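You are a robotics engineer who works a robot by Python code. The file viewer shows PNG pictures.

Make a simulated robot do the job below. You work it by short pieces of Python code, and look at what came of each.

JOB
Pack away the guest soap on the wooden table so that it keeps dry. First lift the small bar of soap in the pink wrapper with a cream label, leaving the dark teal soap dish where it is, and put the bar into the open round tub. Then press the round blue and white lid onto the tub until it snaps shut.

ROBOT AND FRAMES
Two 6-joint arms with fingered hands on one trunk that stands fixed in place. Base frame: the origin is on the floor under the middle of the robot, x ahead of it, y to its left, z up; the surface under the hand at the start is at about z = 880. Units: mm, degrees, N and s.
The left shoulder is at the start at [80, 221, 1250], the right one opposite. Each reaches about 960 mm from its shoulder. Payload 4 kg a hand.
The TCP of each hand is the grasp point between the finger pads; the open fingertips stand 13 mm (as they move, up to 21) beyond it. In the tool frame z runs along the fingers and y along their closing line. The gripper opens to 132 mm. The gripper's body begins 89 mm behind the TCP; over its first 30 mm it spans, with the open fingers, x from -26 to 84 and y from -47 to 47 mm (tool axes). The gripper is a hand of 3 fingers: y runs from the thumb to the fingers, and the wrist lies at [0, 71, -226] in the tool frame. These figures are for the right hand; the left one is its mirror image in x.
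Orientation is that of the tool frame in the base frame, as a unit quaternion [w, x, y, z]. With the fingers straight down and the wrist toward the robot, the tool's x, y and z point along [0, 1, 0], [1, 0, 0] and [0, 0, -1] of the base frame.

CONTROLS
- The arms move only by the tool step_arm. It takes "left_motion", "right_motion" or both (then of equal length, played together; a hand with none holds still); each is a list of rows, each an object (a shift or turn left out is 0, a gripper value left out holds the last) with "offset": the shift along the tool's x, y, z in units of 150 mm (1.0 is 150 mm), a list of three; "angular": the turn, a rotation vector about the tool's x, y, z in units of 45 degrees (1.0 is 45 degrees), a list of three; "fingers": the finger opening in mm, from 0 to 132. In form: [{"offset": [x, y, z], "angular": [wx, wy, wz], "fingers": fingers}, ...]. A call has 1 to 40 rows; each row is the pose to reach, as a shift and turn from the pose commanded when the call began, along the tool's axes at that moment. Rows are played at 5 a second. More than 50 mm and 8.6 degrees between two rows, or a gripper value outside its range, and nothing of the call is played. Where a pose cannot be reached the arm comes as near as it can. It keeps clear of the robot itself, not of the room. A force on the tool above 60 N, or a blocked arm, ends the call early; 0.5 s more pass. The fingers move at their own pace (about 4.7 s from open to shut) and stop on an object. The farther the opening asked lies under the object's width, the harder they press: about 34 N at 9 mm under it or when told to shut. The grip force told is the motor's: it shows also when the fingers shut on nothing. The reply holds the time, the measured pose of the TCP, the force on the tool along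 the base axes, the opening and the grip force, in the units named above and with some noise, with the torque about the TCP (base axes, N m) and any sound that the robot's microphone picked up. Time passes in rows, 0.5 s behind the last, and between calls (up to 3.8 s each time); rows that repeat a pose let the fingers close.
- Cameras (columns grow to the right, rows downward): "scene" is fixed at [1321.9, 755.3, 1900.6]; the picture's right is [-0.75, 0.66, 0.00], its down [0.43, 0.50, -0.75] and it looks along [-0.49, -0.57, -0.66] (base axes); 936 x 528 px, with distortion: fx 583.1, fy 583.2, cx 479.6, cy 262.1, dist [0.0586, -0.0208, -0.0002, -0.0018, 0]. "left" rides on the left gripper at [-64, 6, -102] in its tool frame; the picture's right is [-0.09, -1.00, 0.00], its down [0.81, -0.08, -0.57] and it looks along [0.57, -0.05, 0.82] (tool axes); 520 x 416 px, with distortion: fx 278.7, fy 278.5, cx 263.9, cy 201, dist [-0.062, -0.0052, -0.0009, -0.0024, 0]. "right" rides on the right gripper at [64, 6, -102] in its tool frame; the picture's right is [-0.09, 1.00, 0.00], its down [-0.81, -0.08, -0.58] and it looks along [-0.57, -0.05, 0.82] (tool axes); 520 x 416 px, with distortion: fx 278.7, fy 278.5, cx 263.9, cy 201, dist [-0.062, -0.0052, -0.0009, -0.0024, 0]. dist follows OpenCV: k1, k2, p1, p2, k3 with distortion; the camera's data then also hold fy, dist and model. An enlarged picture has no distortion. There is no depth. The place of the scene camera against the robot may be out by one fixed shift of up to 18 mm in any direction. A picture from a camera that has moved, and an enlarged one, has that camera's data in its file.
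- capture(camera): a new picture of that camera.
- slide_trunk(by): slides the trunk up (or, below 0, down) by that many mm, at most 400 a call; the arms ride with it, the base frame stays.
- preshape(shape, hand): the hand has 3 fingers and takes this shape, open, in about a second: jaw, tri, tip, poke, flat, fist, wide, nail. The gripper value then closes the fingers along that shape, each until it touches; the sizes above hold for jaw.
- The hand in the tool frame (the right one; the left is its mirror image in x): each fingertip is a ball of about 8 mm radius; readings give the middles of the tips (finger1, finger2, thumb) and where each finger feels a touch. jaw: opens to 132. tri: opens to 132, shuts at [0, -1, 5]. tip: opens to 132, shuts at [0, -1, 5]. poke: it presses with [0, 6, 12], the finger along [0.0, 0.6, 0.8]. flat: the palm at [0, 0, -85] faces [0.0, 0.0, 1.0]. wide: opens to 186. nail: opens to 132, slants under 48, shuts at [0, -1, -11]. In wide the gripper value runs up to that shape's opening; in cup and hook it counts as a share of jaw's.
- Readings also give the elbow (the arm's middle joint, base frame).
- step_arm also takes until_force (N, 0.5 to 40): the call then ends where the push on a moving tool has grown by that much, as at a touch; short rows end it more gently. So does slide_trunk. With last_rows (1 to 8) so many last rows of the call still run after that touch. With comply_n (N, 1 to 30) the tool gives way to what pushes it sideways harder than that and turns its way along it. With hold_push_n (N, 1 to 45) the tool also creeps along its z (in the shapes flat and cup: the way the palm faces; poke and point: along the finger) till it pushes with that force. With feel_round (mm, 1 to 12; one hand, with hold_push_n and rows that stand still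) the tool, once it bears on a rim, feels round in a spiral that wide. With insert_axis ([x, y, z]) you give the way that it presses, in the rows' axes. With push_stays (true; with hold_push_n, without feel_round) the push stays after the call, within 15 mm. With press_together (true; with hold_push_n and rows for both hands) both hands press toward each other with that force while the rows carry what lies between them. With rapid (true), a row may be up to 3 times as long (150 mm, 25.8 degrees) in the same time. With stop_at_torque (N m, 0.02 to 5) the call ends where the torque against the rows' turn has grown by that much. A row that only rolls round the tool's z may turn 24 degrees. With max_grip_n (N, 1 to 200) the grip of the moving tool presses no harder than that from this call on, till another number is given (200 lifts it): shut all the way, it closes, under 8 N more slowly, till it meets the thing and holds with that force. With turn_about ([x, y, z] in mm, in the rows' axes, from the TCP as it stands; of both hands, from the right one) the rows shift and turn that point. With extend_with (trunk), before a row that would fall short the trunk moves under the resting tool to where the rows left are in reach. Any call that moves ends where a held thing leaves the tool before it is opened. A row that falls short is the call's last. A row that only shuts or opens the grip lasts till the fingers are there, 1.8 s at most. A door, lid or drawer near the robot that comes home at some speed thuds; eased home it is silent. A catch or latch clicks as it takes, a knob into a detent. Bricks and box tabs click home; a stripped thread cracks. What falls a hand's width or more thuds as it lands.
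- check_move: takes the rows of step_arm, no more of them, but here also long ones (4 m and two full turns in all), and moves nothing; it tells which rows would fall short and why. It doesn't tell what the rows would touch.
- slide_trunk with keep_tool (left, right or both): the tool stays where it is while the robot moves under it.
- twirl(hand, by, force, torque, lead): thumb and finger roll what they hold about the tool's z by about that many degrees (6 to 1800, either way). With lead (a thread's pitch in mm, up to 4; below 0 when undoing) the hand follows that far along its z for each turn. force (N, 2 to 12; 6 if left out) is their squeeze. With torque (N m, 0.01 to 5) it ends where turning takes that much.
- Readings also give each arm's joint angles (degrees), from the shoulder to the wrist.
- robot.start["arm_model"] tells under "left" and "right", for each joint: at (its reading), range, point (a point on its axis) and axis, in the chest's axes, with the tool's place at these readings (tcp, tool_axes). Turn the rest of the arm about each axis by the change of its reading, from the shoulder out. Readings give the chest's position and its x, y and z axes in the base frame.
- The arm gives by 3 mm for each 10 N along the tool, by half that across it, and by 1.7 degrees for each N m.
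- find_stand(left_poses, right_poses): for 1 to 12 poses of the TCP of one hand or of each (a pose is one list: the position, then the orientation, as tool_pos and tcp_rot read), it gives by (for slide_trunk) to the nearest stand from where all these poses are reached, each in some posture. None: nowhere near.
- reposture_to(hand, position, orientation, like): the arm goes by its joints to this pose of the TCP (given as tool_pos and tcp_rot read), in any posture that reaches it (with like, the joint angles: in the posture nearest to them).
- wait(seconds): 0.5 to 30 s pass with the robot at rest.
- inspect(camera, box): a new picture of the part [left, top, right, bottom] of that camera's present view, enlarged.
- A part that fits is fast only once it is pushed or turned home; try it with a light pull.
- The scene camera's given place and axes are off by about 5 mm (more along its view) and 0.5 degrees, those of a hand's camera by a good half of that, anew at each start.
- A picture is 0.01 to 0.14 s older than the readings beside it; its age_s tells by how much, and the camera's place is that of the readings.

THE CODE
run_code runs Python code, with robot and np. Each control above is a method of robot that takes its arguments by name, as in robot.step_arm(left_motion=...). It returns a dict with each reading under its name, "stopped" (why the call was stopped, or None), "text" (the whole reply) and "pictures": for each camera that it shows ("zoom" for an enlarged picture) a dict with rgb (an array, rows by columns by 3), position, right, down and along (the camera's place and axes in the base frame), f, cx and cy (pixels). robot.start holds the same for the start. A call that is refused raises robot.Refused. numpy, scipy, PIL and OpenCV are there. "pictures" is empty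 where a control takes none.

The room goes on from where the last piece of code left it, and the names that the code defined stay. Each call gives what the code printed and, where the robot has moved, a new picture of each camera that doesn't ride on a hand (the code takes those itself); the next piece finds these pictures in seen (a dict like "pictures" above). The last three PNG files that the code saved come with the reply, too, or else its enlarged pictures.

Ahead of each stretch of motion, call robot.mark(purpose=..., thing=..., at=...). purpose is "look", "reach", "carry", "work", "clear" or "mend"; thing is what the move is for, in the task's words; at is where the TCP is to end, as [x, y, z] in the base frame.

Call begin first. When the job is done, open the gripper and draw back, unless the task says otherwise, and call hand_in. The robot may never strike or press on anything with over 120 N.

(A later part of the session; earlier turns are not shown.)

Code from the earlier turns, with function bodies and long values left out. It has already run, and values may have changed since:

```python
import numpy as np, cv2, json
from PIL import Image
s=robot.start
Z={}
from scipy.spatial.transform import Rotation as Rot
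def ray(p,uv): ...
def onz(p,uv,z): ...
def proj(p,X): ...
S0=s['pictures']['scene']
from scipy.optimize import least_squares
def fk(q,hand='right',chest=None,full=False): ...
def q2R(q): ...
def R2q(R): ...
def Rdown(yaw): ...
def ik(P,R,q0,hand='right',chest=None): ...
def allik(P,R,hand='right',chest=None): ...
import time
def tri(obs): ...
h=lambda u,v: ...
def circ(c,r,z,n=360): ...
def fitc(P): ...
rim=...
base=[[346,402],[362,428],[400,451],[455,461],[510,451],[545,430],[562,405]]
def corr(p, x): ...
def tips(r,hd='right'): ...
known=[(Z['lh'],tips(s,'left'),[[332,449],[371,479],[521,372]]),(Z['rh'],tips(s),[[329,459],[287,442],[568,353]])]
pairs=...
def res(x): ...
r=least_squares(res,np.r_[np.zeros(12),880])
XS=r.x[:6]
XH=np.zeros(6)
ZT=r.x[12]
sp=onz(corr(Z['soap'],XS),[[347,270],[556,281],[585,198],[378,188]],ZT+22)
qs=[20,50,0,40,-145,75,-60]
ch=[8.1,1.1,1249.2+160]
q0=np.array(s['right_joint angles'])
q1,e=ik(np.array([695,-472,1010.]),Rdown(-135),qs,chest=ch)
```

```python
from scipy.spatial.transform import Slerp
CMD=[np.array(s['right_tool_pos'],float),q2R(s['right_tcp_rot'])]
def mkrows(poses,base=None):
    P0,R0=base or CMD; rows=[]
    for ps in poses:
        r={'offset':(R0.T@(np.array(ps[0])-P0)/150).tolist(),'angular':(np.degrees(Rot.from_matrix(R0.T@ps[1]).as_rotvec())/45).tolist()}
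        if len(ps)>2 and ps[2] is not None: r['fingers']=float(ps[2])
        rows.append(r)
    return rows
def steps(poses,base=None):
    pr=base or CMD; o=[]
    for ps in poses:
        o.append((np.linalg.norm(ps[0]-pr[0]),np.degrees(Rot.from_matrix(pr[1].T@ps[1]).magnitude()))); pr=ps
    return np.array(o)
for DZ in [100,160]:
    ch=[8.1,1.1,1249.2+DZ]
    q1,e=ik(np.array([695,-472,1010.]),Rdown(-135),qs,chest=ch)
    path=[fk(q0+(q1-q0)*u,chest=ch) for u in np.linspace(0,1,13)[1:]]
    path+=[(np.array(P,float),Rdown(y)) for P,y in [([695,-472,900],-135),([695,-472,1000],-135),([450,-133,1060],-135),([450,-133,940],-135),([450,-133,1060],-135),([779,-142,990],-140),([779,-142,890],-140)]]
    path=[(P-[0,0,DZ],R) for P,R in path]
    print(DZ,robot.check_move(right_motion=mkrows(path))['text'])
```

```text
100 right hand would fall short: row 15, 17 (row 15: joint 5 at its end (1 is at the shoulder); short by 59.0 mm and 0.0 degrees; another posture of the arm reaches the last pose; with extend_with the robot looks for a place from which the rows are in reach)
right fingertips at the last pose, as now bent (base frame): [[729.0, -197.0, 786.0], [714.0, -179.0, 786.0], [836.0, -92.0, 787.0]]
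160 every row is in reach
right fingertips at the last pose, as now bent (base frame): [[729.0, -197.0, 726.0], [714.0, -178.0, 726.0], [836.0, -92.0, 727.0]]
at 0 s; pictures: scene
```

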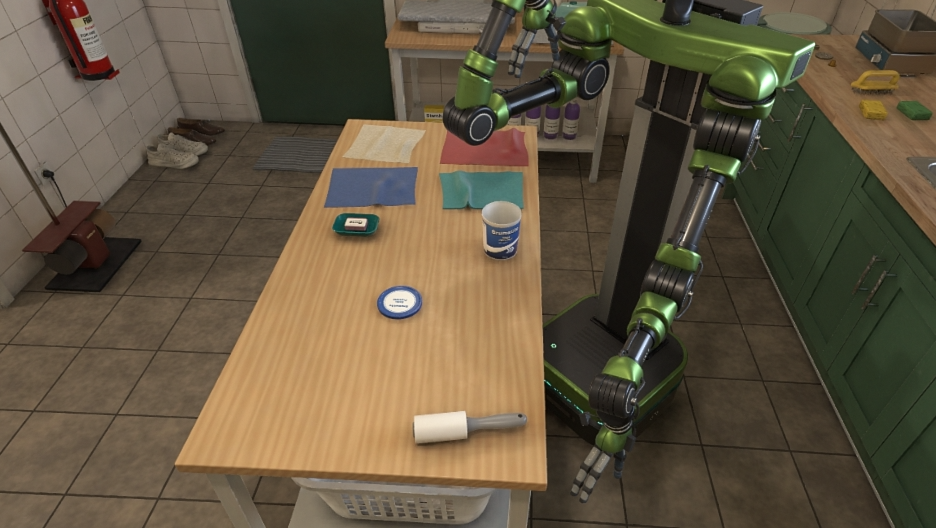

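```python
def show(r):
    print({k:r[k] for k in r if k.startswith('right') or k in('stopped','t','chest position') or 'sound' in k})
def go(poses,**kw):
    global CMD,last
    r=robot.step_arm(right_motion=mkrows(poses),**kw); last=r
    if r['stopped'] is None and not any(k in kw for k in('hold_push_n','comply_n')): CMD=[np.array(poses[-1][0],float),poses[-1][1]]
    else: CMD=[np.array(r['right_tool_pos'],float),q2R(r['right_tcp_rot'])]
    return r
def ease(n,a=.25):
    t=np.linspace(0,1,2001); v=np.minimum(1,np.minimum(t,1-t)/a); v=np.sin(v*np.pi/2); c=np.cumsum(v); c=(c-c[0])/(c[-1]-c[0])
    return np.interp(np.linspace(0,1,n+1)[1:],t,c)
robot.mark(purpose='reach',thing='bar of soap in the pink wrapper',at=[695,-472,990])
r=robot.slide_trunk(by=165); print(r['text'])
CMD=[np.array(r['right_tool_pos'],float),q2R(r['right_tcp_rot'])]
q0=np.array(r['right_joint angles']); ch=np.array(r['chest position'])
ch=ch+CMD[0]-fk(q0,chest=ch)[0]
q1,e=ik(np.array([695,-472,990.]),Rdown(-135),qs,chest=ch)
us=ease(30)
path=[fk(q0+(q1-q0)*u,chest=ch)+(132-82*min(1,(i+1)/24),) for i,u in enumerate(us)]
st=steps(path).max(0); print(st)
c=robot.check_move(right_motion=mkrows(path))['text']; print(c)
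if 'every row' in c and st[0]<50 and st[1]<8.6:
    r=go(path); print(r['text']); print(r['pictures'].keys())
    A1=robot.capture(camera='right'); H1=A1['pictures']['right']; r1=r
    Image.fromarray(H1['rgb']).resize((1040,832),Image.LANCZOS).save('h.png')
```

```text
t: 2.7
left_tool_pos: [688.5, 443.3, 882.1]
left_tcp_rot: [0.104, 0.685, 0.686, 0.222]
left_wrist_force: [-0.2, -0.5, 0.4]
left_torque: [0.02, 0.02, 0.01]
left_gripper_width: 131.9
left_gripper_force: 0.0
left_shape: jaw
left_fingertips: [[-11.4, 74.0, 4.9], [12.1, 73.9, 4.5], [0.0, -74.9, 4.4]]
left_joint angles: [17.8, 36.2, 0.0, 56.8, -12.6, -102.8, -16.2]
left_elbow: [319.3, 298.1, 1131.5]
right_tool_pos: [246.0, -235.1, 1477.5]
right_tcp_rot: [0.0, 0.707, 0.707, -0.001]
right_wrist_force: [0.1, 0.3, -0.7]
right_torque: [0.03, 0.01, 0.03]
right_gripper_width: 132.0
right_gripper_force: 0.0
right_shape: jaw
right_fingertips: [[12.2, 73.6, 4.7], [-12.6, 74.0, 4.6], [-0.7, -75.0, 4.3]]
right_joint angles: [3.8, 80.7, 0.0, 130.6, 2.6, 108.9, -2.1]
right_elbow: [454.3, -247.6, 1393.6]
trunk travel left (down, up): [-667.0, 173.0]
chest position: [4.7, 0.4, 1415.7]
chest axes: [[1.0, 0.0, -0.0033], [0.0, 1.0, -0.0005], [0.0033, 0.0005, 1.0]]
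[56.2  7.8]
every row is in reach
right fingertips at the last pose, as now bent (base frame): [[649.0, -534.0, 986.0], [632.0, -517.0, 986.0], [746.0, -420.0, 987.0]]
at 3 s; pictures: scene
```

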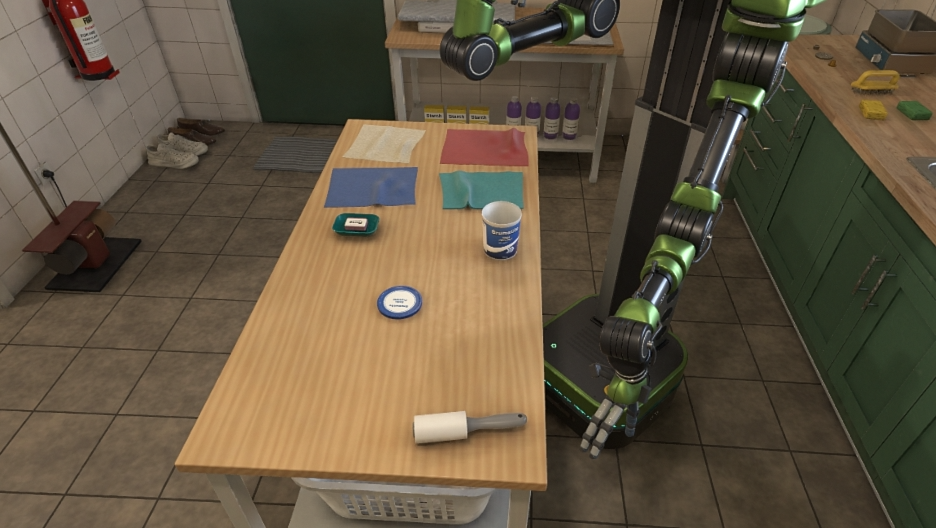

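```python
us=ease(36)
path=[fk(q0+(q1-q0)*u,chest=ch)+(132-82*min(1,(i+1)/28),) for i,u in enumerate(us)]
st=steps(path).max(0); print(st)
r=go(path); print(r['text']); r1=r
H1=robot.capture(camera='right')['pictures']['right']
Image.fromarray(H1['rgb']).resize((1040,832),Image.LANCZOS).save('h.png')
Z['s1']=robot.inspect(camera='scene',box=[280,100,440,250])['pictures']['zoom']
im=Z['s1']['rgb'].copy()
for uv in proj(corr(Z['s1'],XS),tips(r)): cv2.circle(im,tuple(int(round(x)) for x in uv),2,(255,0,0),-1)
Image.fromarray(im).save('z.png')
```

```text
[46.8  6.5]
t: 11.3
left_tool_pos: [688.8, 443.0, 885.7]
left_tcp_rot: [0.104, 0.685, 0.686, 0.223]
left_wrist_force: [-0.6, -1.0, -0.6]
left_torque: [-0.01, 0.0, -0.02]
left_gripper_width: 131.9
left_gripper_force: 0.0
left_shape: jaw
left_fingertips: [[-11.4, 74.0, 4.9], [12.1, 73.9, 4.5], [0.0, -74.9, 4.4]]
left_joint angles: [17.8, 36.3, 0.0, 56.9, -12.6, -102.9, -16.2]
left_elbow: [319.3, 298.1, 1131.5]
right_tool_pos: [692.8, -473.2, 991.3]
right_tcp_rot: [-0.001, 0.924, -0.382, 0.001]
right_wrist_force: [-0.6, -0.2, 0.4]
right_torque: [0.02, -0.02, 0.0]
right_gripper_width: 50.5
right_gripper_force: 0.0
right_shape: jaw
right_fingertips: [[11.5, 32.9, 4.9], [-11.8, 33.1, 4.7], [-0.5, -33.9, 5.0]]
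right_joint angles: [28.4, 45.3, 0.0, 57.8, -141.8, 89.5, -69.3]
right_elbow: [335.8, -358.5, 1178.3]
right joints allow a turn about the tool's z of: [40.0, -40.0]
trunk travel left (down, up): [-667.0, 173.0]
chest position: [4.1, 0.4, 1415.4]
chest axes: [[1.0, 0.0, -0.0035], [0.0, 1.0, 0.0003], [0.0035, -0.0003, 1.0]]
at 11 s; pictures: scene, h.png, z.png
```

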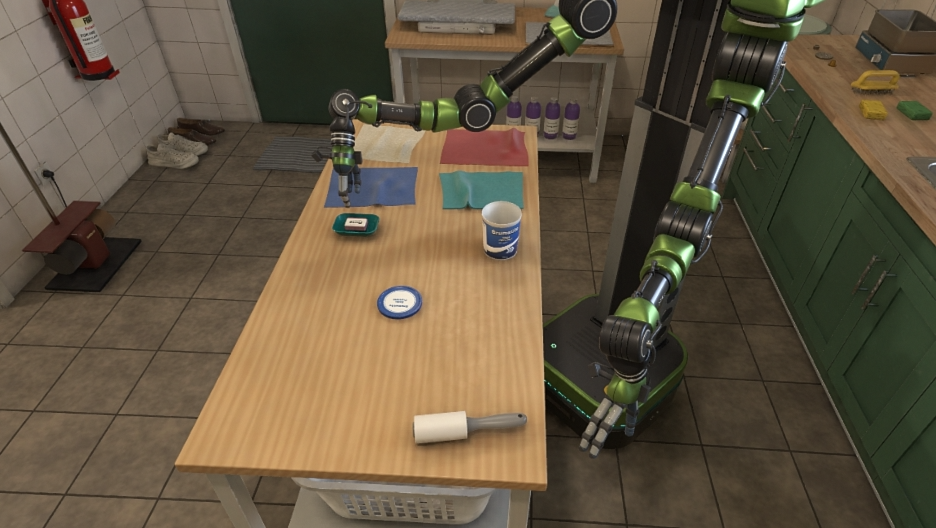

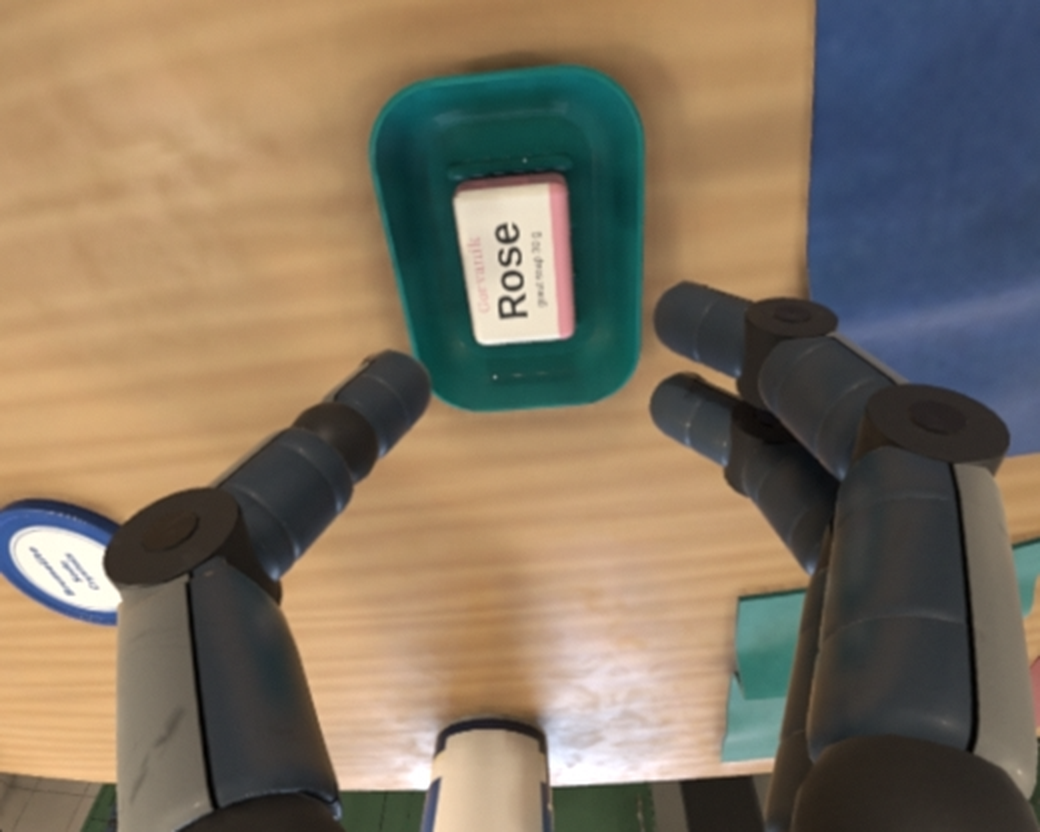

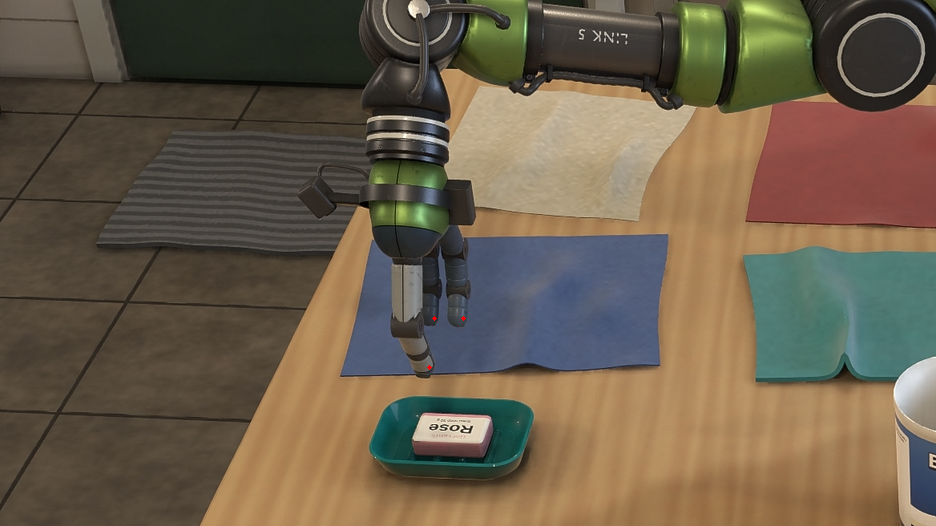

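```python
Z['h1soap']=robot.inspect(camera='right',box=[150,25,370,215])['pictures']['zoom']
Image.fromarray(Z['h1soap']['rgb']).save('a.png'); print(Z['h1soap']['rgb'].shape)
Z['s1f']=robot.inspect(camera='scene',box=[300,155,400,212])['pictures']['zoom']
im=Z['s1f']['rgb'].copy()
for uv in proj(corr(Z['s1f'],XS),tips(r1)): cv2.circle(im,tuple(int(round(x)) for x in uv),2,(255,0,0),-1); print(uv)
Image.fromarray(im).save('b.png')
im=np.array(Image.fromarray(H1['rgb']).resize((1560,1248),Image.LANCZOS))
for X in tips(r1):
    d=X-H1['position']; d/=np.linalg.norm(d); a=np.cross(d,[0,0,1]); a/=np.linalg.norm(a); b=np.cross(d,a)
    for uv in proj(H1,[X+8*(np.cos(t)*a+np.sin(t)*b) for t in np.linspace(0,6.28,30)]): cv2.circle(im,tuple(int(round((x+.5)*3-.5)) for x in uv),1,(255,0,0),-1)
Image.fromarray(im).save('c.png')
```

```text
(417, 520, 3)
[471.8 329.4]
[547.8 331.3]
[459.7 458. ]
at 11 s; pictures: a.png, b.png, c.png
```

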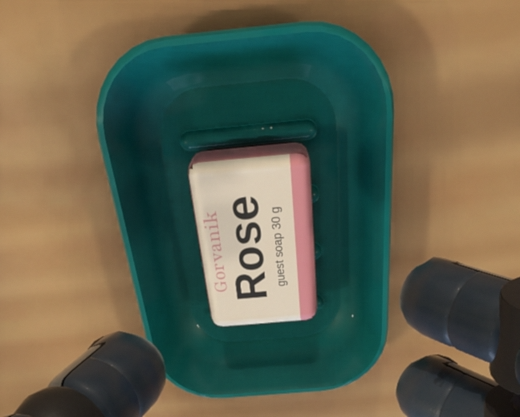

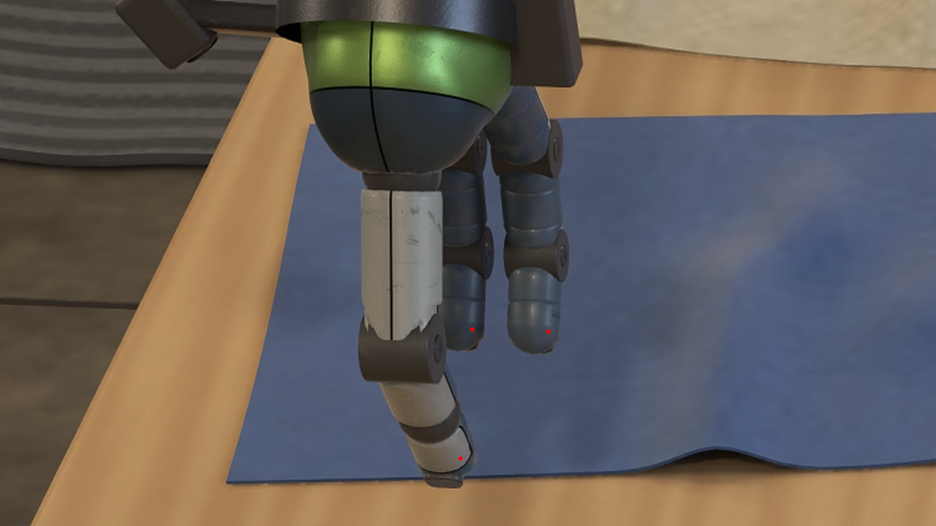

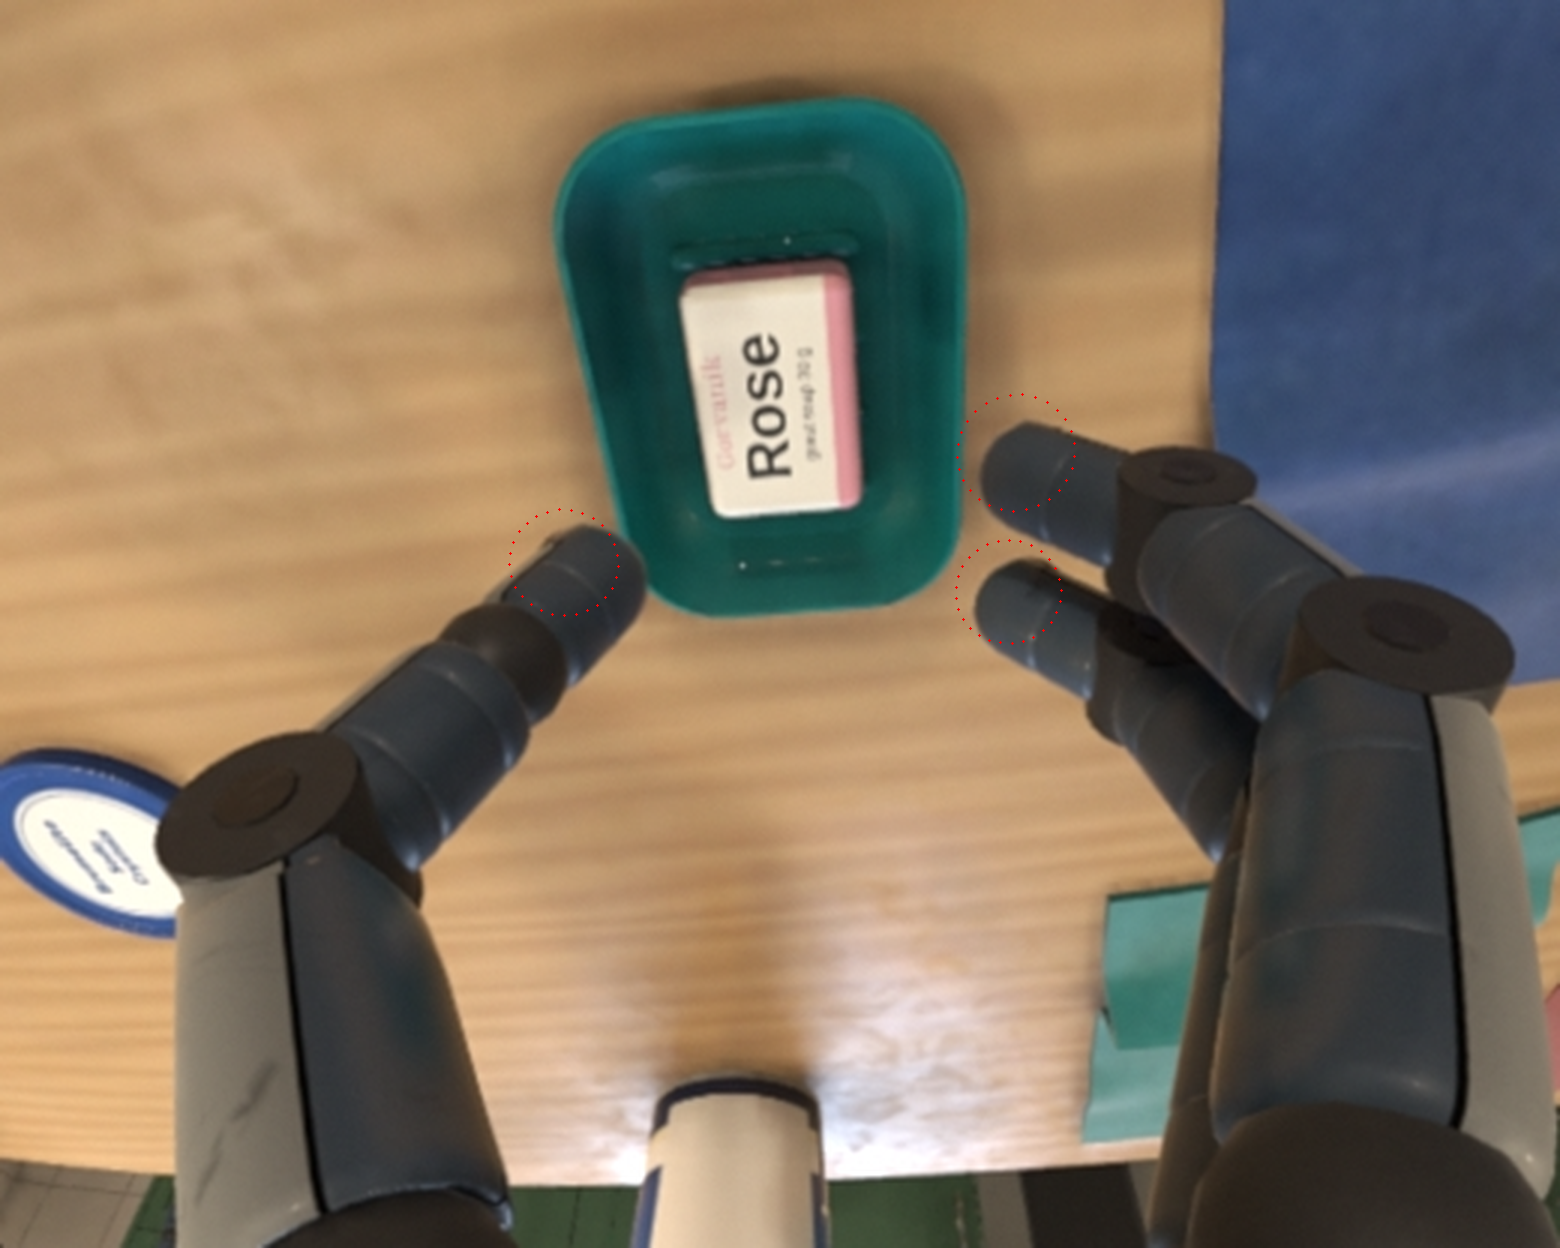

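```python
h3=lambda u,v:[(u+.5)/3-.5,(v+.5)/3-.5]
knownS=[(Z['lh'],tips(s,'left'),[[332,449],[371,479],[521,372]],4),(Z['rh'],tips(s),[[329,459],[287,442],[568,353]],4),(Z['s1f'],tips(r1),[[459,326],[533,328],[450,459]],2.5)]
knownH=[(H1,tips(r1),[h3(1038,477),h3(1027,610),h3(591,578)],1.),(Z['right'],tips(s),[h(879,305),h(855,398),h(223,403)],1.5)]
corrs=[([('s',Z['soap'],a,2.5),('h',Z['h1soap'],b,1.5)],None) for a,b in [((376,195),(290,155)),((577,205),(300,320)),((476,236),(251,260)),((412,231),(248,208)),((349,268),(190,166))]]
corrs+=[([('s',S0,h(*a),1),('h',Z['right'],h(*b),1)],1) for a,b in pairs]
corrs+=[([('s',S0,h(886,416),1),('h',H1,h3(1108,897),1)],1),([('s',S0,h(1047,416),1),('h',H1,h3(1083,1142),1)],1)]
def bundle():
    X0=[tri([(corr(p,XS if k=='s' else XH),uv) for k,p,uv,_ in c])[0] for c,_ in corrs]
    def res(x):
        xs,xh,zt=x[:6],x[6:12],x[12]; X=x[13:].reshape(-1,3); o=[xs[:3]/11,xs[3:]/.4,xh[:3]/2.5,xh[3:]/.3,[(zt-ZP[0])/ZP[1]]]
        for p,P,uv,sg in knownS: o.append(((proj(corr(p,xs),P)-uv)/sg).ravel())
        for p,P,uv,sg in knownH: o.append(((proj(corr(p,xh),P)-uv)/sg).ravel())
        for (c,hh),P in zip(corrs,X):
            for k,p,uv,sg in c: o.append((proj(corr(p,xs if k=='s' else xh),P)[0]-uv)/sg)
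            if hh is not None: o.append([(P[2]-zt-hh)/1.5])
        return np.concatenate(o)
    r=least_squares(res,np.r_[XS,XH,ZT,np.ravel(X0)],loss='soft_l1')
    print(np.round(r.x[:13],2).tolist()); print(r.fun); print('sd',np.sqrt(np.diag(np.linalg.inv(r.jac.T@r.jac)))[:16])
    return r.x[:6],r.x[6:12],r.x[12],r.x[13:].reshape(-1,3)
ZP=(880,8)
XS,XH,ZT,X=bundle(); print(X[:5])
zs=X[2:4,2].mean()
R1=q2R(r1['right_tcp_rot']); P1=np.array(r1['right_tool_pos'])
hc=corr(Z['h1soap'],XH)
sp=onz(hc,[[187,163],[310,153],[317,319],[211,327]],zs-1); print('soap',sp,sp.mean(0),(sp-P1)@R1)
d=(sp[0]-sp[3])+(sp[1]-sp[2]); print('long axis',np.degrees(np.arctan2(d[1],d[0])))
sp2=onz(corr(Z['soap'],XS),[[347,270],[556,281],[585,198],[378,188]],zs-1);print('soap scene',sp2,sp2.mean(0))
for z in [zs-4,zs,zs+4]:
    print('dish',z,((onz(hc,[[107,190],[138,310],[394,150],[389,300],[230,29],[270,396]],z)-P1)@R1)[:,:2].round(1).tolist(),((onz(corr(Z['soap'],XS),[[450,344],[500,142],[237,240],[700,240]],z)-P1)@R1)[:,:2].round(1).tolist())
for z in [zs-14,zs-16,zs-18]: print('soap bottom edge',z,(onz(corr(Z['soap'],XS),[[450,317]],z)-P1)@R1)
Hc=corr(H1,XH)
for nm,uv,x in [('thumb knuckle',(258,797),10),('thumb kn outer',(157,830),10),('thumb distal',(505,665),0),('f1 knuckle',(1405,625),23),('f1 kn outer',(1515,655),23),('f1 distal',(1187,471),21),('f1 distal outer',(1256,480),21)]:
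    d=ray(Hc,h3(*uv))[0]@R1; o=(Hc['position']-P1)@R1; print(nm,o+d*(x-o[0])/d[0])
print('base',fitc(onz(corr(Z['tub'],XS),base,ZT)))
```

```text
[1.39, -5.85, 6.04, 0.35, 0.67, 0.07, -3.61, -1.79, -1.8, 0.35, 0.03, -0.27, 883.14]
[ 0.1 -0.5  0.5  0.9  1.7  0.2 -1.4 -0.7 -0.7  1.2  0.1 -0.9  0.4  0.3
  0.5  0.6  0.3 -0.6  0.2 -0.   0.5 -0.7 -0.2 -1.1  0.1 -0.3  0.4  0.7
  0.4 -1.2 -1.1 -0.5 -0.9 -0.  -0.3 -0.1  0.3  0.5  0.5  0.1  1.1  1.7
  1.  -0.9  0.3  0.3  0.4  0.1 -0.1 -0.1 -0.1  0.7 -0.4 -0.3 -0.4  0.9
 -0.4 -0.3 -0.5  0.4 -0.1 -0.1 -0.2  0.3 -0.1  0.3  0.2 -0.1 -0.  -0.1
  0.  -0.1 -0.   0.1  0.1  0.1  0.2 -0.   0.1 -0.9  0.2 -0.2 -0.2 -0.4
  0.8 -0.4  0.   0.3 -0.2  0.2 -0.1 -0.   0.1 -0.7  0.4 -0.5 -0.2  0.3
  0.2 -0.8  0.3 -0.1 -0.2 -0.4  0.9  0.2  0.3 -0.1  0.1  0.   0.  -0.2
  0.2]
sd [4.3 7.9 2.2 0.3 0.2 0.1 0.6 0.6 0.7 0.2 0.2 0.2 2.  0.6 0.6 1.2]
[[ 704.5 -493.   909. ]
 [ 665.3 -453.6  909. ]
 [ 692.8 -459.8  908.8]
 [ 704.5 -472.7  909. ]
 [ 725.7 -471.   908. ]]
soap [[ 726.8 -471.1  907.9]
 [ 700.3 -497.2  907.9]
 [ 660.5 -457.4  907.9]
 [ 687.3 -430.6  907.9]] [ 693.7 -464.1  907.9] [[ 22.5 -25.3  83.5]
 [ 22.2  11.9  83.4]
 [-34.1  11.8  83.3]
 [-34.1 -26.1  83.4]]
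long axis -45.34155772831058
soap scene [[ 726.8 -470.6  907.9]
 [ 687.6 -430.1  907.9]
 [ 661.4 -456.1  907.9]
 [ 701.  -496.7  907.9]] [ 694.2 -463.4  907.9]
dish 904.9273309462089 [[15.8, -52.4], [-26.7, -51.5], [20.1, 37.6], [-30.4, 37.5], [55.7, -8.3], [-68.3, -7.8]] [[-10.9, -51.6], [-4.8, 38.2], [56.0, -10.6], [-67.8, -2.3]]
dish 908.9273309462089 [[16.9, -51.2], [-24.7, -50.4], [21.1, 36.8], [-28.3, 36.8], [56.0, -8.0], [-65.4, -7.5]] [[-12.5, -56.7], [-6.5, 32.8], [54.1, -15.8], [-69.2, -7.5]]
dish 912.9273309462089 [[18.0, -50.0], [-22.8, -49.2], [22.1, 36.1], [-26.3, 36.1], [56.2, -7.8], [-62.6, -7.3]] [[-14.2, -61.7], [-8.1, 27.4], [52.2, -21.0], [-70.7, -12.8]]
soap bottom edge 894.9273309462089 [[ -4.2 -27.4  96.4]]
soap bottom edge 892.9273309462089 [[ -3.4 -24.9  98.4]]
soap bottom edge 890.9273309462089 [[ -2.5 -22.4 100.4]]
thumb knuckle [ 10.  -54.4 -47.6]
thumb kn outer [ 10.  -63.  -51.4]
thumb distal [  0.  -41.2 -15.9]
f1 knuckle [ 23.   49.8 -49. ]
f1 kn outer [ 23.   56.2 -53.8]
f1 distal [ 21.   44.7 -15.5]
f1 distal outer [ 21.   51.4 -18.9]
base (array([ 448.7, -130.7,   45.7]), np.float64(0.3656758500119892))
at 11 s; pictures: none, as the robot has not moved
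```

```python
from scipy.optimize import minimize
def handpts(w):
    k=(50.5-w)/2; P=[]
    F=[(35,-95,11),(49.8-.4*k,-48.5,10),(44.7-.82*k,-15,9),(33-k,5,8)]
    T=[(-35,-92,11),(-54.4+.52*k,-47.3,10.5),(-41.2+.88*k,-15.7,9),(-33.9+k,5,8.5)]
    for x,C in[(11.7,F),(-11.7,F),(0,T)]:
        for a,b in zip(C[:-1],C[1:]):
            for u in np.linspace(0,1,12): P.append([x,*(np.array(a)*(1-u)+np.array(b)*u)])
    return np.array(P)
def soappts(off):
    return np.array([[off+a*25.5,b*16,7+c*6,3] for a in np.linspace(-1,1,7) for b in(-1,1) for c in(-1,1)])
def walld(X):
    r=np.hypot(X[:,0],X[:,1]); p=np.stack([r,X[:,2]],1); a=np.array([50.7,-1]); b=np.array([45,-125])
    t=np.clip((p-a)@(b-a)/((b-a)@(b-a)),0,1); return np.linalg.norm(p-a-t[:,None]*(b-a),axis=1)-1
def Rtilt(yaw,b): return Rdown(yaw)@Rot.from_rotvec([0,np.radians(b),0]).as_matrix()
ch=np.array([6,0.4,1415.4])
for b in [0,20,30,40,50,60]:
    R=Rtilt(-135,b); Hp=np.r_[handpts(42),soappts(-11)]; W=Hp[:,:3]@R.T; best=None
    for ax in np.arange(-10,41,2.):
        for ay in np.arange(-6,7,1.):
            o=Rdown(-135)@[ax,ay,0]; z=40
            sp_=soappts(-11)[:,:3]@R.T+o
            if np.hypot(sp_[:,0],sp_[:,1]).max()>43: continue
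            while z>-60:
                c=(walld(W+o+[0,0,z])-Hp[:,3]).min()
                if c<2.1: break
                z-=max(.3,c-2)
            if best is None or z<best[0]: best=(z,ax,ay)
    low=(soappts(-11)[:,:3]@R.T)[:,2].min()-3+best[0]
    print(b,np.array(best),'fall',round(123+low))
    for yaw in(-135,-150,-120):
        P=np.array([449,-131,1008])+Rdown(yaw)@[best[1],best[2],0]+[0,0,best[0]]
        for dz in(0,70):
            q,e=ik(P+[0,0,dz],Rtilt(yaw,b),[-7,0,0,125,-155,90,-30],chest=ch); print('    ',yaw,dz,q,round(e,1),fk(q,chest=ch,full=True)[2][3])
```

```text
0 [-9.8  0.  -3. ] fall 97
     -135 0 [  -7.5   -1.1    0.   129.7 -156.9   94.6  -28.5] 0.0 [ 112.8 -216.8 1039.9]
     -135 70 [  -7.5    6.7    0.   135.3 -155.9  106.9  -23. ] 0.0 [ 162.9 -210.2 1047.6]
     -150 0 [  -8.3   -2.3    0.   130.9 -164.    90.5  -16.5] 8.1 [ 104.6 -217.6 1039.4]
     -150 70 [  -8.5    5.6    0.   136.6 -164.   103.8  -12.6] 7.1 [ 155.9 -209.8 1046.1]
     -120 0 [  -5.3    0.8    0.   127.6 -147.8  100.6  -40.6] 0.0 [ 124.9 -216.9 1041.1]
     -120 70 [  -5.3    8.3    0.   133.1 -145.7  111.6  -33.1] 0.0 [ 173.5 -212.3 1050. ]
20 [-7.9  8.  -3. ] fall 87
     -135 0 [ -10.7   -8.3    0.   134.8 -164.    83.1  -39.4] 27.7 [  65.9 -223.9 1039. ]
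     -135 70 [ -10.7    0.2    0.   141.1 -164.    97.7  -35.2] 27.7 [ 120.5 -213.6 1040.7]
     -150 0 [  -7.3   -8.     0.   134.7 -164.    82.3  -30.1] 57.3 [  67.7 -222.7 1038.9]
     -150 70 [  -7.3    1.     0.   140.8 -164.    97.7  -25.7] 57.3 [ 126.3 -215.2 1041.3]
     -120 0 [ -13.5   -8.3    0.   134.8 -163.4   85.4  -48.9] 0.0 [  66.2 -224.7 1039. ]
     -120 70 [ -13.5   -0.3    0.   141.2 -163.2   99.2  -44.7] 0.0 [ 117.2 -212.4 1040.4]
30 [-6.1 12.  -3. ] fall 84
     -135 0 [ -10.4  -13.3    0.   136.7 -164.    74.5  -47.3] 46.9 [  33.5 -229.8 1041.9]
     -135 70 [ -10.1   -4.8    0.   143.7 -164.    90.4  -43.1] 48.0 [  88.7 -219.7 1038.7]
     -150 0 [  -6.9  -12.6    0.   136.7 -164.    74.8  -38.3] 79.2 [  37.7 -226.3 1041.3]
     -150 70 [  -6.6   -3.2    0.   143.4 -164.    91.8  -33.7] 80.1 [  98.9 -218.9 1039. ]
     -120 0 [ -13.7  -13.5    0.   136.7 -164.    76.   -55.9] 14.8 [  32.8 -232.9 1042.1]
     -120 70 [ -13.4   -5.6    0.   143.8 -164.    90.8  -51.9] 15.7 [  83.1 -220.6 1038.7]
40 [-4. 12. -4.] fall 83
     -135 0 [ -10.9  -19.4    0.   137.7 -164.    63.   -56. ] 64.5 [  -5.1 -237.8 1049.3]
     -135 70 [ -10.   -11.5    0.   145.8 -164.    79.6  -52. ] 66.8 [  44.9 -227.5 1040.6]
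     -150 0 [  -7.3  -18.6    0.   138.  -164.    64.1  -47.6] 99.8 [  -0.6 -231.5 1048. ]
     -150 70 [  -6.4   -9.5    0.   145.8 -164.    82.2  -43.1] 101.9 [  57.6 -223.7 1039.5]
     -120 0 [ -14.3  -19.7    0.   137.6 -164.    64.   -63.8] 29.0 [  -5.6 -243.2 1049.7]
     -120 70 [ -13.4  -12.5    0.   145.8 -164.    79.4  -60.1] 31.4 [  39.  -231.2 1041.3]
50 [-0.5 12.  -5. ] fall 83
     -135 0 [ -12.1  -25.5    0.   137.1 -164.    49.2  -65.7] 78.6 [ -42.2 -247.6 1060.7]
     -135 70 [ -10.5  -19.6    0.   146.6 -164.    65.1  -62.5] 82.1 [  -6.4 -237.4 1049.6]
     -150 0 [  -8.4  -25.     0.   137.7 -164.    50.1  -58.4] 116.9 [ -40.8 -239.1 1059.7]
     -150 70 [  -6.8  -18.1    0.   147.  -164.    67.4  -54.7] 120.4 [   2.  -230.5 1047.4]
     -120 0 [ -15.5  -25.5    0.   136.9 -164.    50.3  -72.2] 40.1 [ -40.6 -254.9 1060.8]
     -120 70 [ -14.   -20.1    0.   146.3 -164.    65.3  -69.3] 43.6 [  -8.2 -243.4 1050.3]
60 [ 4.1 12.  -6. ] fall 86
     -135 0 [ -14.   -30.3    0.   134.6 -164.    34.1  -75.8] 89.0 [ -69.8 -258.8 1072.7]
     -135 70 [ -12.   -27.1    0.   145.  -164.    48.1  -73.8] 93.1 [ -51.8 -249.5 1064.4]
     -150 0 [ -10.3  -30.4    0.   135.2 -164.    34.4  -70.2] 130.1 [ -72.4 -249.1 1072.9]
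     -150 70 [  -8.3  -26.9    0.   145.7 -164.    48.9  -68. ] 134.2 [ -52.3 -240.6 1064. ]
     -120 0 [ -17.3  -30.1    0.   134.5 -164.    35.7  -80.8] 47.9 [ -66.3 -267.1 1072.2]
     -120 70 [ -15.4  -26.9    0.   144.9 -164.    49.4  -78.8] 51.9 [ -48.7 -257.  1063.9]
at 11 s; pictures: none, as the robot has not moved
```

```python
def line(P,R,n,f=None,start=None,a=.3):
    P0,R0=(start or CMD)[:2]; sl=Slerp([0,1],Rot.from_matrix([R0,R]))
    return [(P0+(np.array(P,float)-P0)*u,sl(min(1,u)).as_matrix(),f) for u in ease(n,a)]
def pose(r): return np.array(r['right_tool_pos'],float),q2R(r['right_tcp_rot'])
print(H1['position'],Z['h1soap']['position'],P1+R1@[64,6,-102])
CMD=[P1.copy(),R1.copy()]
RG=Rdown(-135.5); G=np.array([693.9,-463.8,908])+RG@[9,0.4,0]
robot.mark(purpose='reach',thing='bar of soap in the pink wrapper',at=G.tolist())
r=go(line(G+[0,0,20],RG,6,44)); show(r); r2=r
H2=robot.capture(camera='right')['pictures']['right']
im=np.array(Image.fromarray(H2['rgb']).resize((1560,1248),Image.LANCZOS))
def dots(im,p,X,k=1,c=(255,0,0),rad=2):
    for uv in proj(p,X):
        if np.abs(uv).max()<1e4: cv2.circle(im,tuple(int(round((x+.5)*k-.5)) for x in uv),rad,c,-1)
dots(im,corr(H2,XH),np.r_[sp,X[:5]],3)
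Image.fromarray(im).save('a.png')
p=robot.inspect(camera='scene',box=[310,190,400,245])['pictures']['zoom']; Z['s2']=p
im=p['rgb'].copy(); dots(im,corr(p,XS),tips(r)); Image.fromarray(im).save('b.png')
print(G)
```

```text
[ 732.8 -522.6 1093. ] [ 732.8 -522.6 1093. ] [ 733.6 -522.8 1093.4]
{'stopped': None, 't': 13.0, 'right_tool_pos': [699.9, -469.4, 929.9], 'right_tcp_rot': [0.0, 0.923, -0.386, -0.001], 'right_wrist_force': [0.0, 0.5, -0.3], 'right_torque': [-0.02, 0.0, -0.02], 'right_gripper_width': 43.9, 'right_gripper_force': 0.1, 'right_shape': 'jaw', 'right_fingertips': [[12.1, 30.6, 5.0], [-11.8, 28.8, 4.8], [-0.4, -31.0, 4.5]], 'right_joint angles': [27.8, 46.3, 0.0, 45.6, -141.4, 80.2, -75.2], 'right_elbow': [343.8, -356.7, 1184.3], "right joints allow a turn about the tool's z of": [40.0, -20.0], 'chest position': [4.2, 0.4, 1415.4]}
[ 699.9 -470.5  908. ]
at 13 s; pictures: scene, a.png, b.png
```

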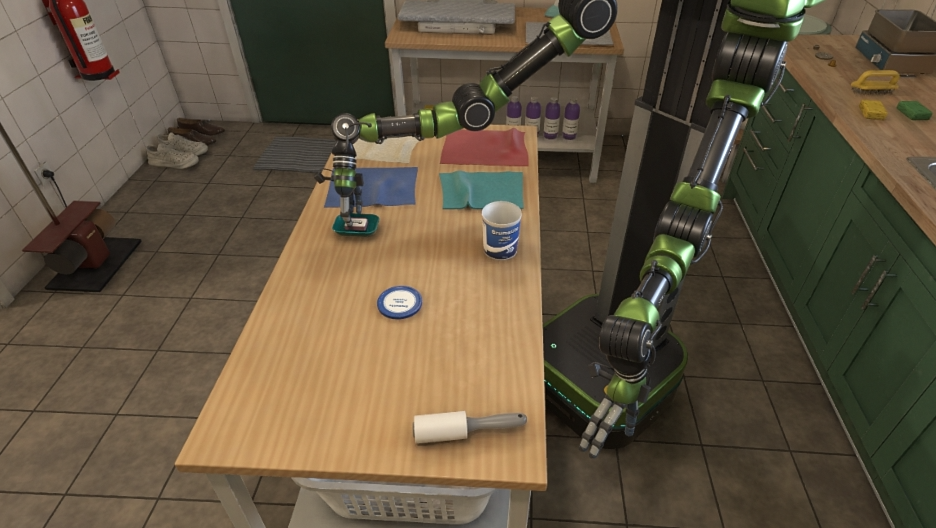

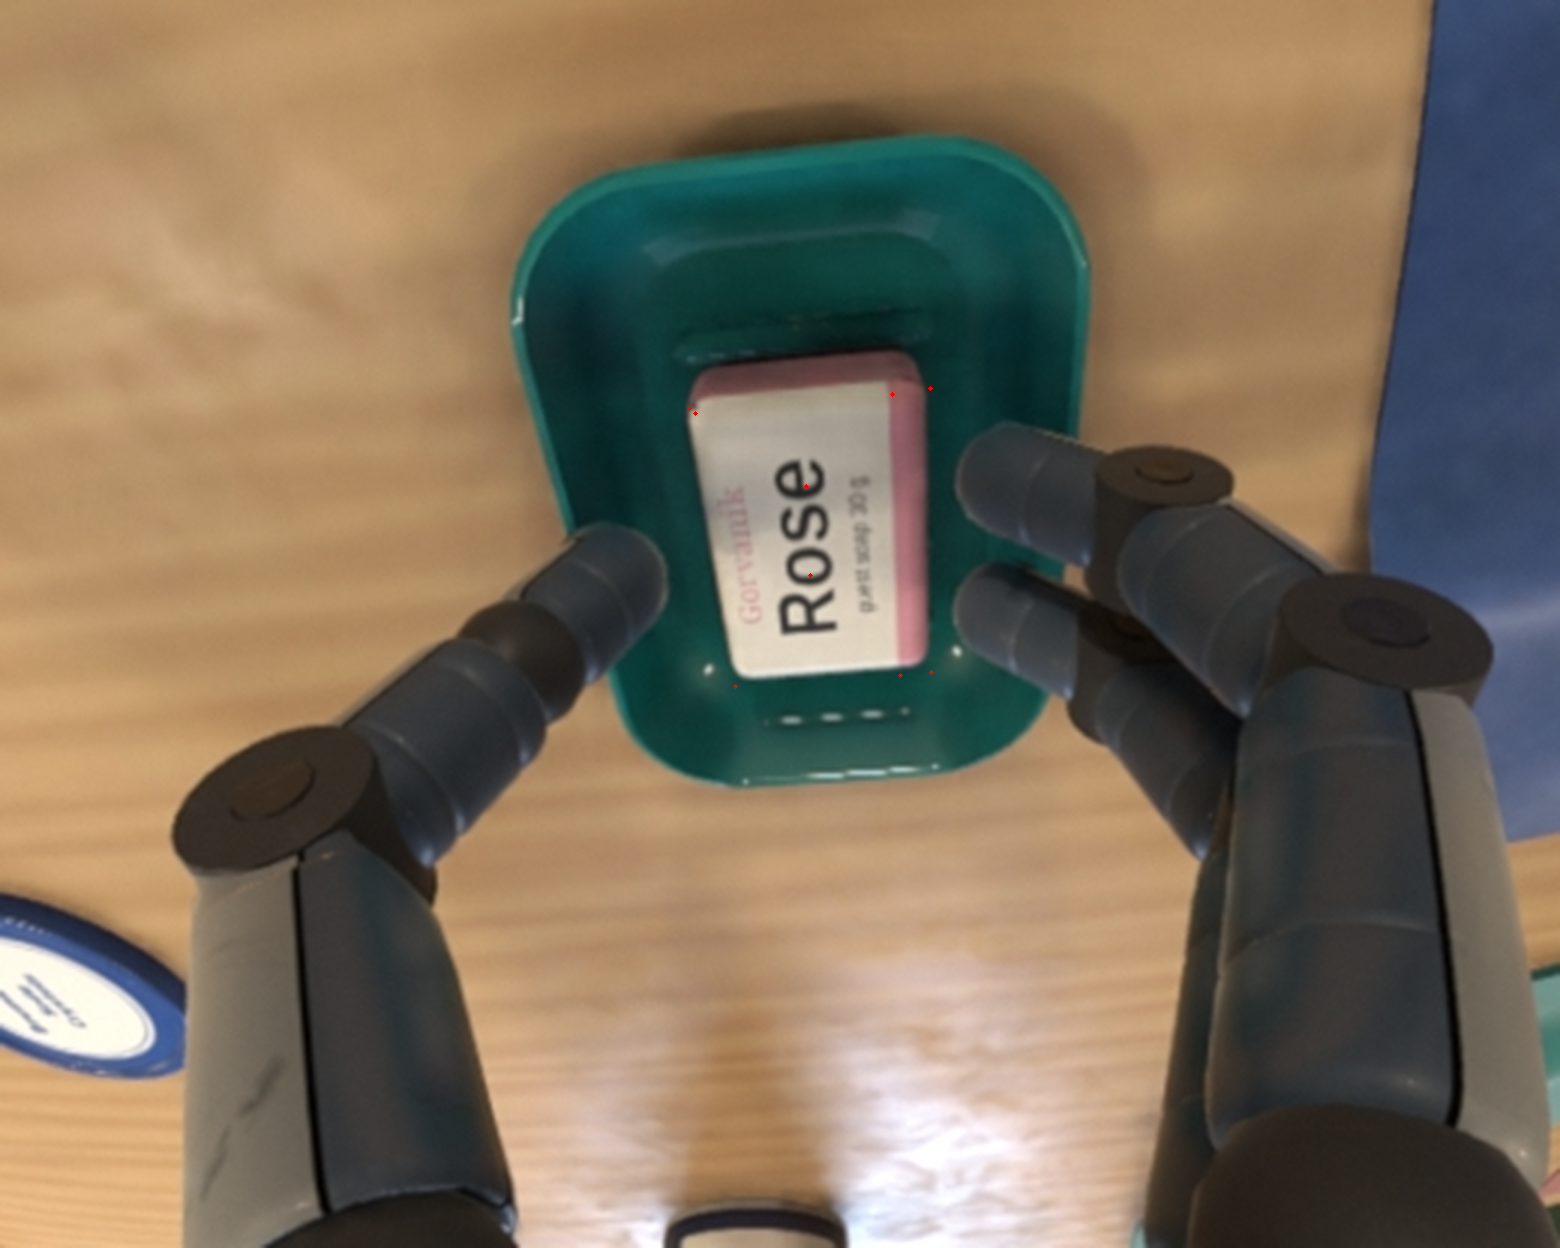

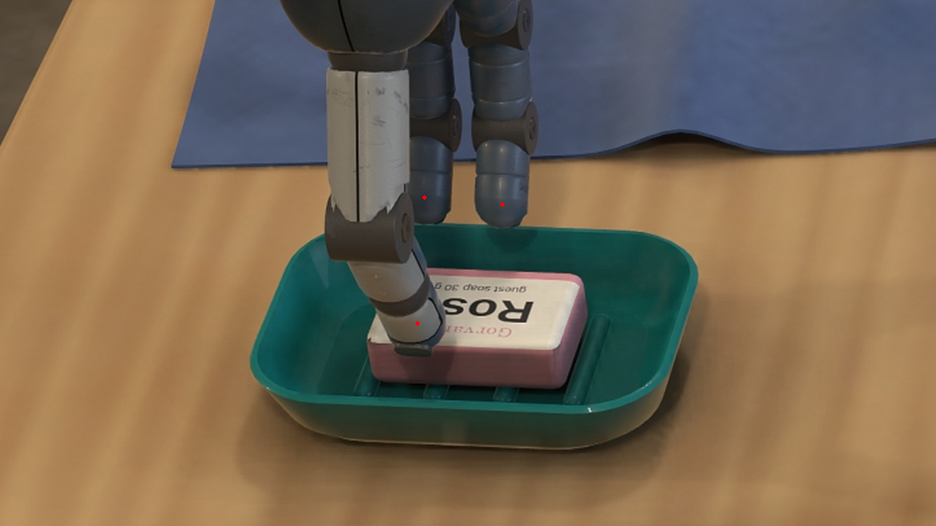

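```python
for c,uv in zip(corrs[:5],[(888,383),(899,666),(807,566),(803,478),(692,404)]): c[0].append(('h',H2,h3(*uv),1.2))
knownS.append((Z['s2'],tips(r2),[[423,197],[501,201],[417,321]],2.5))
XS,XH,ZT,X=bundle(); print(X[:5])
zs=X[2:4,2].mean(); P2,R2=pose(r2)
sp=onz(corr(H2,XH),[h3(*u) for u in [(687,399),(927,378),(929,665),(733,679)]],zs-1); print((sp-P2)@R2)
dz=(zs-1.5)-P2[2]; print('dz',dz)
if -26<dz<-18:
    r=go(line(CMD[0]+[0,0,dz],RG,5),until_force=4); show(r)
    if r['stopped'] is None:
        r=go([(CMD[0],RG,0)]*3,max_grip_n=9); print(r['text']); r3=r
H3=robot.capture(camera='right')['pictures']['right']
Image.fromarray(H3['rgb']).resize((1560,1248),Image.LANCZOS).save('a.png')
p=robot.inspect(camera='scene',box=[310,190,400,245])['pictures']['zoom']; Z['s3']=p
Image.fromarray(p['rgb']).save('b.png')
```

```text
[-0.58, -12.55, 4.59, 0.1, 0.74, 0.08, -3.54, -1.05, -2.04, 0.61, 0.03, -0.29, 881.47]
[-0.1 -1.1  0.4  0.2  1.8  0.2 -1.4 -0.4 -0.8  2.   0.1 -1.   0.2  0.3
  0.3  0.6  0.2 -0.8 -0.1  0.1  0.5 -0.6 -0.2 -1.  -0.2 -0.4 -0.2  0.6
 -0.2 -1.1 -1.5  0.3 -0.7  0.3  0.3  0.   0.1 -0.8 -1.2 -0.3 -0.6 -0.1
 -0.1  0.1  0.3 -0.1  1.   1.8  0.8 -1.1  0.7 -0.1 -0.2  0.7  1.8  0.1
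  0.1 -0.1 -0.8  0.2  1.2  0.4  0.  -0.6 -1.4  0.6  1.2  0.5 -0.1 -0.6
 -1.3  0.6  0.9  0.   0.1 -0.3 -0.8  0.5  1.3  0.5 -0.1  0.4  0.4 -0.2
  0.1 -0.   0.   0.  -0.   0.3  0.3  0.1  0.4 -0.   0.2 -0.9  0.3 -0.1
 -0.2 -0.3  1.  -0.3  0.1  0.3  0.   0.5 -0.1  0.1  0.2 -0.6  0.5 -0.5
 -0.2  0.3  0.3 -0.7  0.5  0.  -0.3 -0.3  0.9  0.2  0.2  0.   0.   0.1
  0.  -0.   0.1]
sd [4.2 7.5 2.  0.3 0.1 0.1 0.5 0.5 0.7 0.2 0.2 0.2 1.9 0.6 0.5 1.2]
[[ 704.7 -493.2  908. ]
 [ 665.4 -453.8  908. ]
 [ 693.2 -460.   907.9]
 [ 704.9 -472.9  908.1]
 [ 726.1 -471.1  907.2]]
[[ 21.3 -18.3  22.8]
 [ 21.4  19.   22.9]
 [-35.3  19.4  23. ]
 [-35.4 -18.5  22.9]]
dz -23.393028614482432
{'stopped': None, 't': 14.8, 'right_tool_pos': [700.5, -468.9, 905.5], 'right_tcp_rot': [0.001, 0.923, -0.386, 0.001], 'right_wrist_force': [-0.3, -0.5, 3.7], 'right_torque': [-0.03, -0.01, -0.01], 'right_gripper_width': 42.8, 'right_gripper_force': 0.0, 'right_shape': 'jaw', 'right_fingertips': [[12.3, 29.3, 4.5], [-11.8, 28.8, 4.8], [-0.1, -30.2, 3.1]], 'right_touch': [[12.4, 41.9, 3.3], [-10.8, 42.2, 2.6], [0.1, -39.9, 2.9]], 'right_joint angles': [27.8, 47.1, 0.0, 40.2, -140.9, 76.6, -78.2], 'right_elbow': [345.6, -361.6, 1186.0], "right joints allow a turn about the tool's z of": [40.0, -10.0], 'chest position': [3.6, 0.8, 1415.4]}
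t: 16.1
left_tool_pos: [688.4, 442.9, 885.8]
left_tcp_rot: [0.104, 0.685, 0.686, 0.223]
left_wrist_force: [0.1, 0.3, 0.2]
left_mean force: [0.01, -0.21, 0.11]
left_torque: [0.0, 0.03, 0.05]
left_gripper_width: 131.9
left_gripper_force: 0.1
left_shape: jaw
left_fingertips: [[-11.4, 74.0, 4.9], [12.1, 73.9, 4.5], [0.0, -74.9, 4.4]]
left_joint angles: [17.8, 36.2, 0.0, 57.1, -12.6, -103.0, -16.2]
left_elbow: [320.9, 298.7, 1135.0]
right_tool_pos: [700.4, -469.2, 905.4]
right_tcp_rot: [0.0, 0.923, -0.386, 0.0]
right_wrist_force: [0.4, 0.4, -0.5]
right_mean force: [-0.19, -0.24, 0.66]
right_torque: [0.04, 0.01, 0.01]
right_gripper_width: 35.5
right_gripper_force: 8.7
right_shape: jaw
right_fingertips: [[12.1, 24.8, 5.4], [-11.7, 25.1, 5.0], [0.4, -24.8, 3.1]]
right_touch: [[11.2, 18.9, 5.0], [-12.0, 19.0, 5.6], [0.1, -19.4, 3.8]]
right_joint angles: [27.7, 47.1, 0.0, 40.1, -140.8, 76.5, -78.3]
right_elbow: [345.6, -361.6, 1186.0]
right joints allow a turn about the tool's z of: [40.0, -10.0]
trunk travel left (down, up): [-667.0, 173.0]
chest position: [4.2, 0.4, 1415.4]
chest axes: [[1.0, 0.0, -0.0036], [0.0, 1.0, 0.0004], [0.0036, -0.0004, 1.0]]
at 16 s; pictures: scene, a.png, b.png
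```

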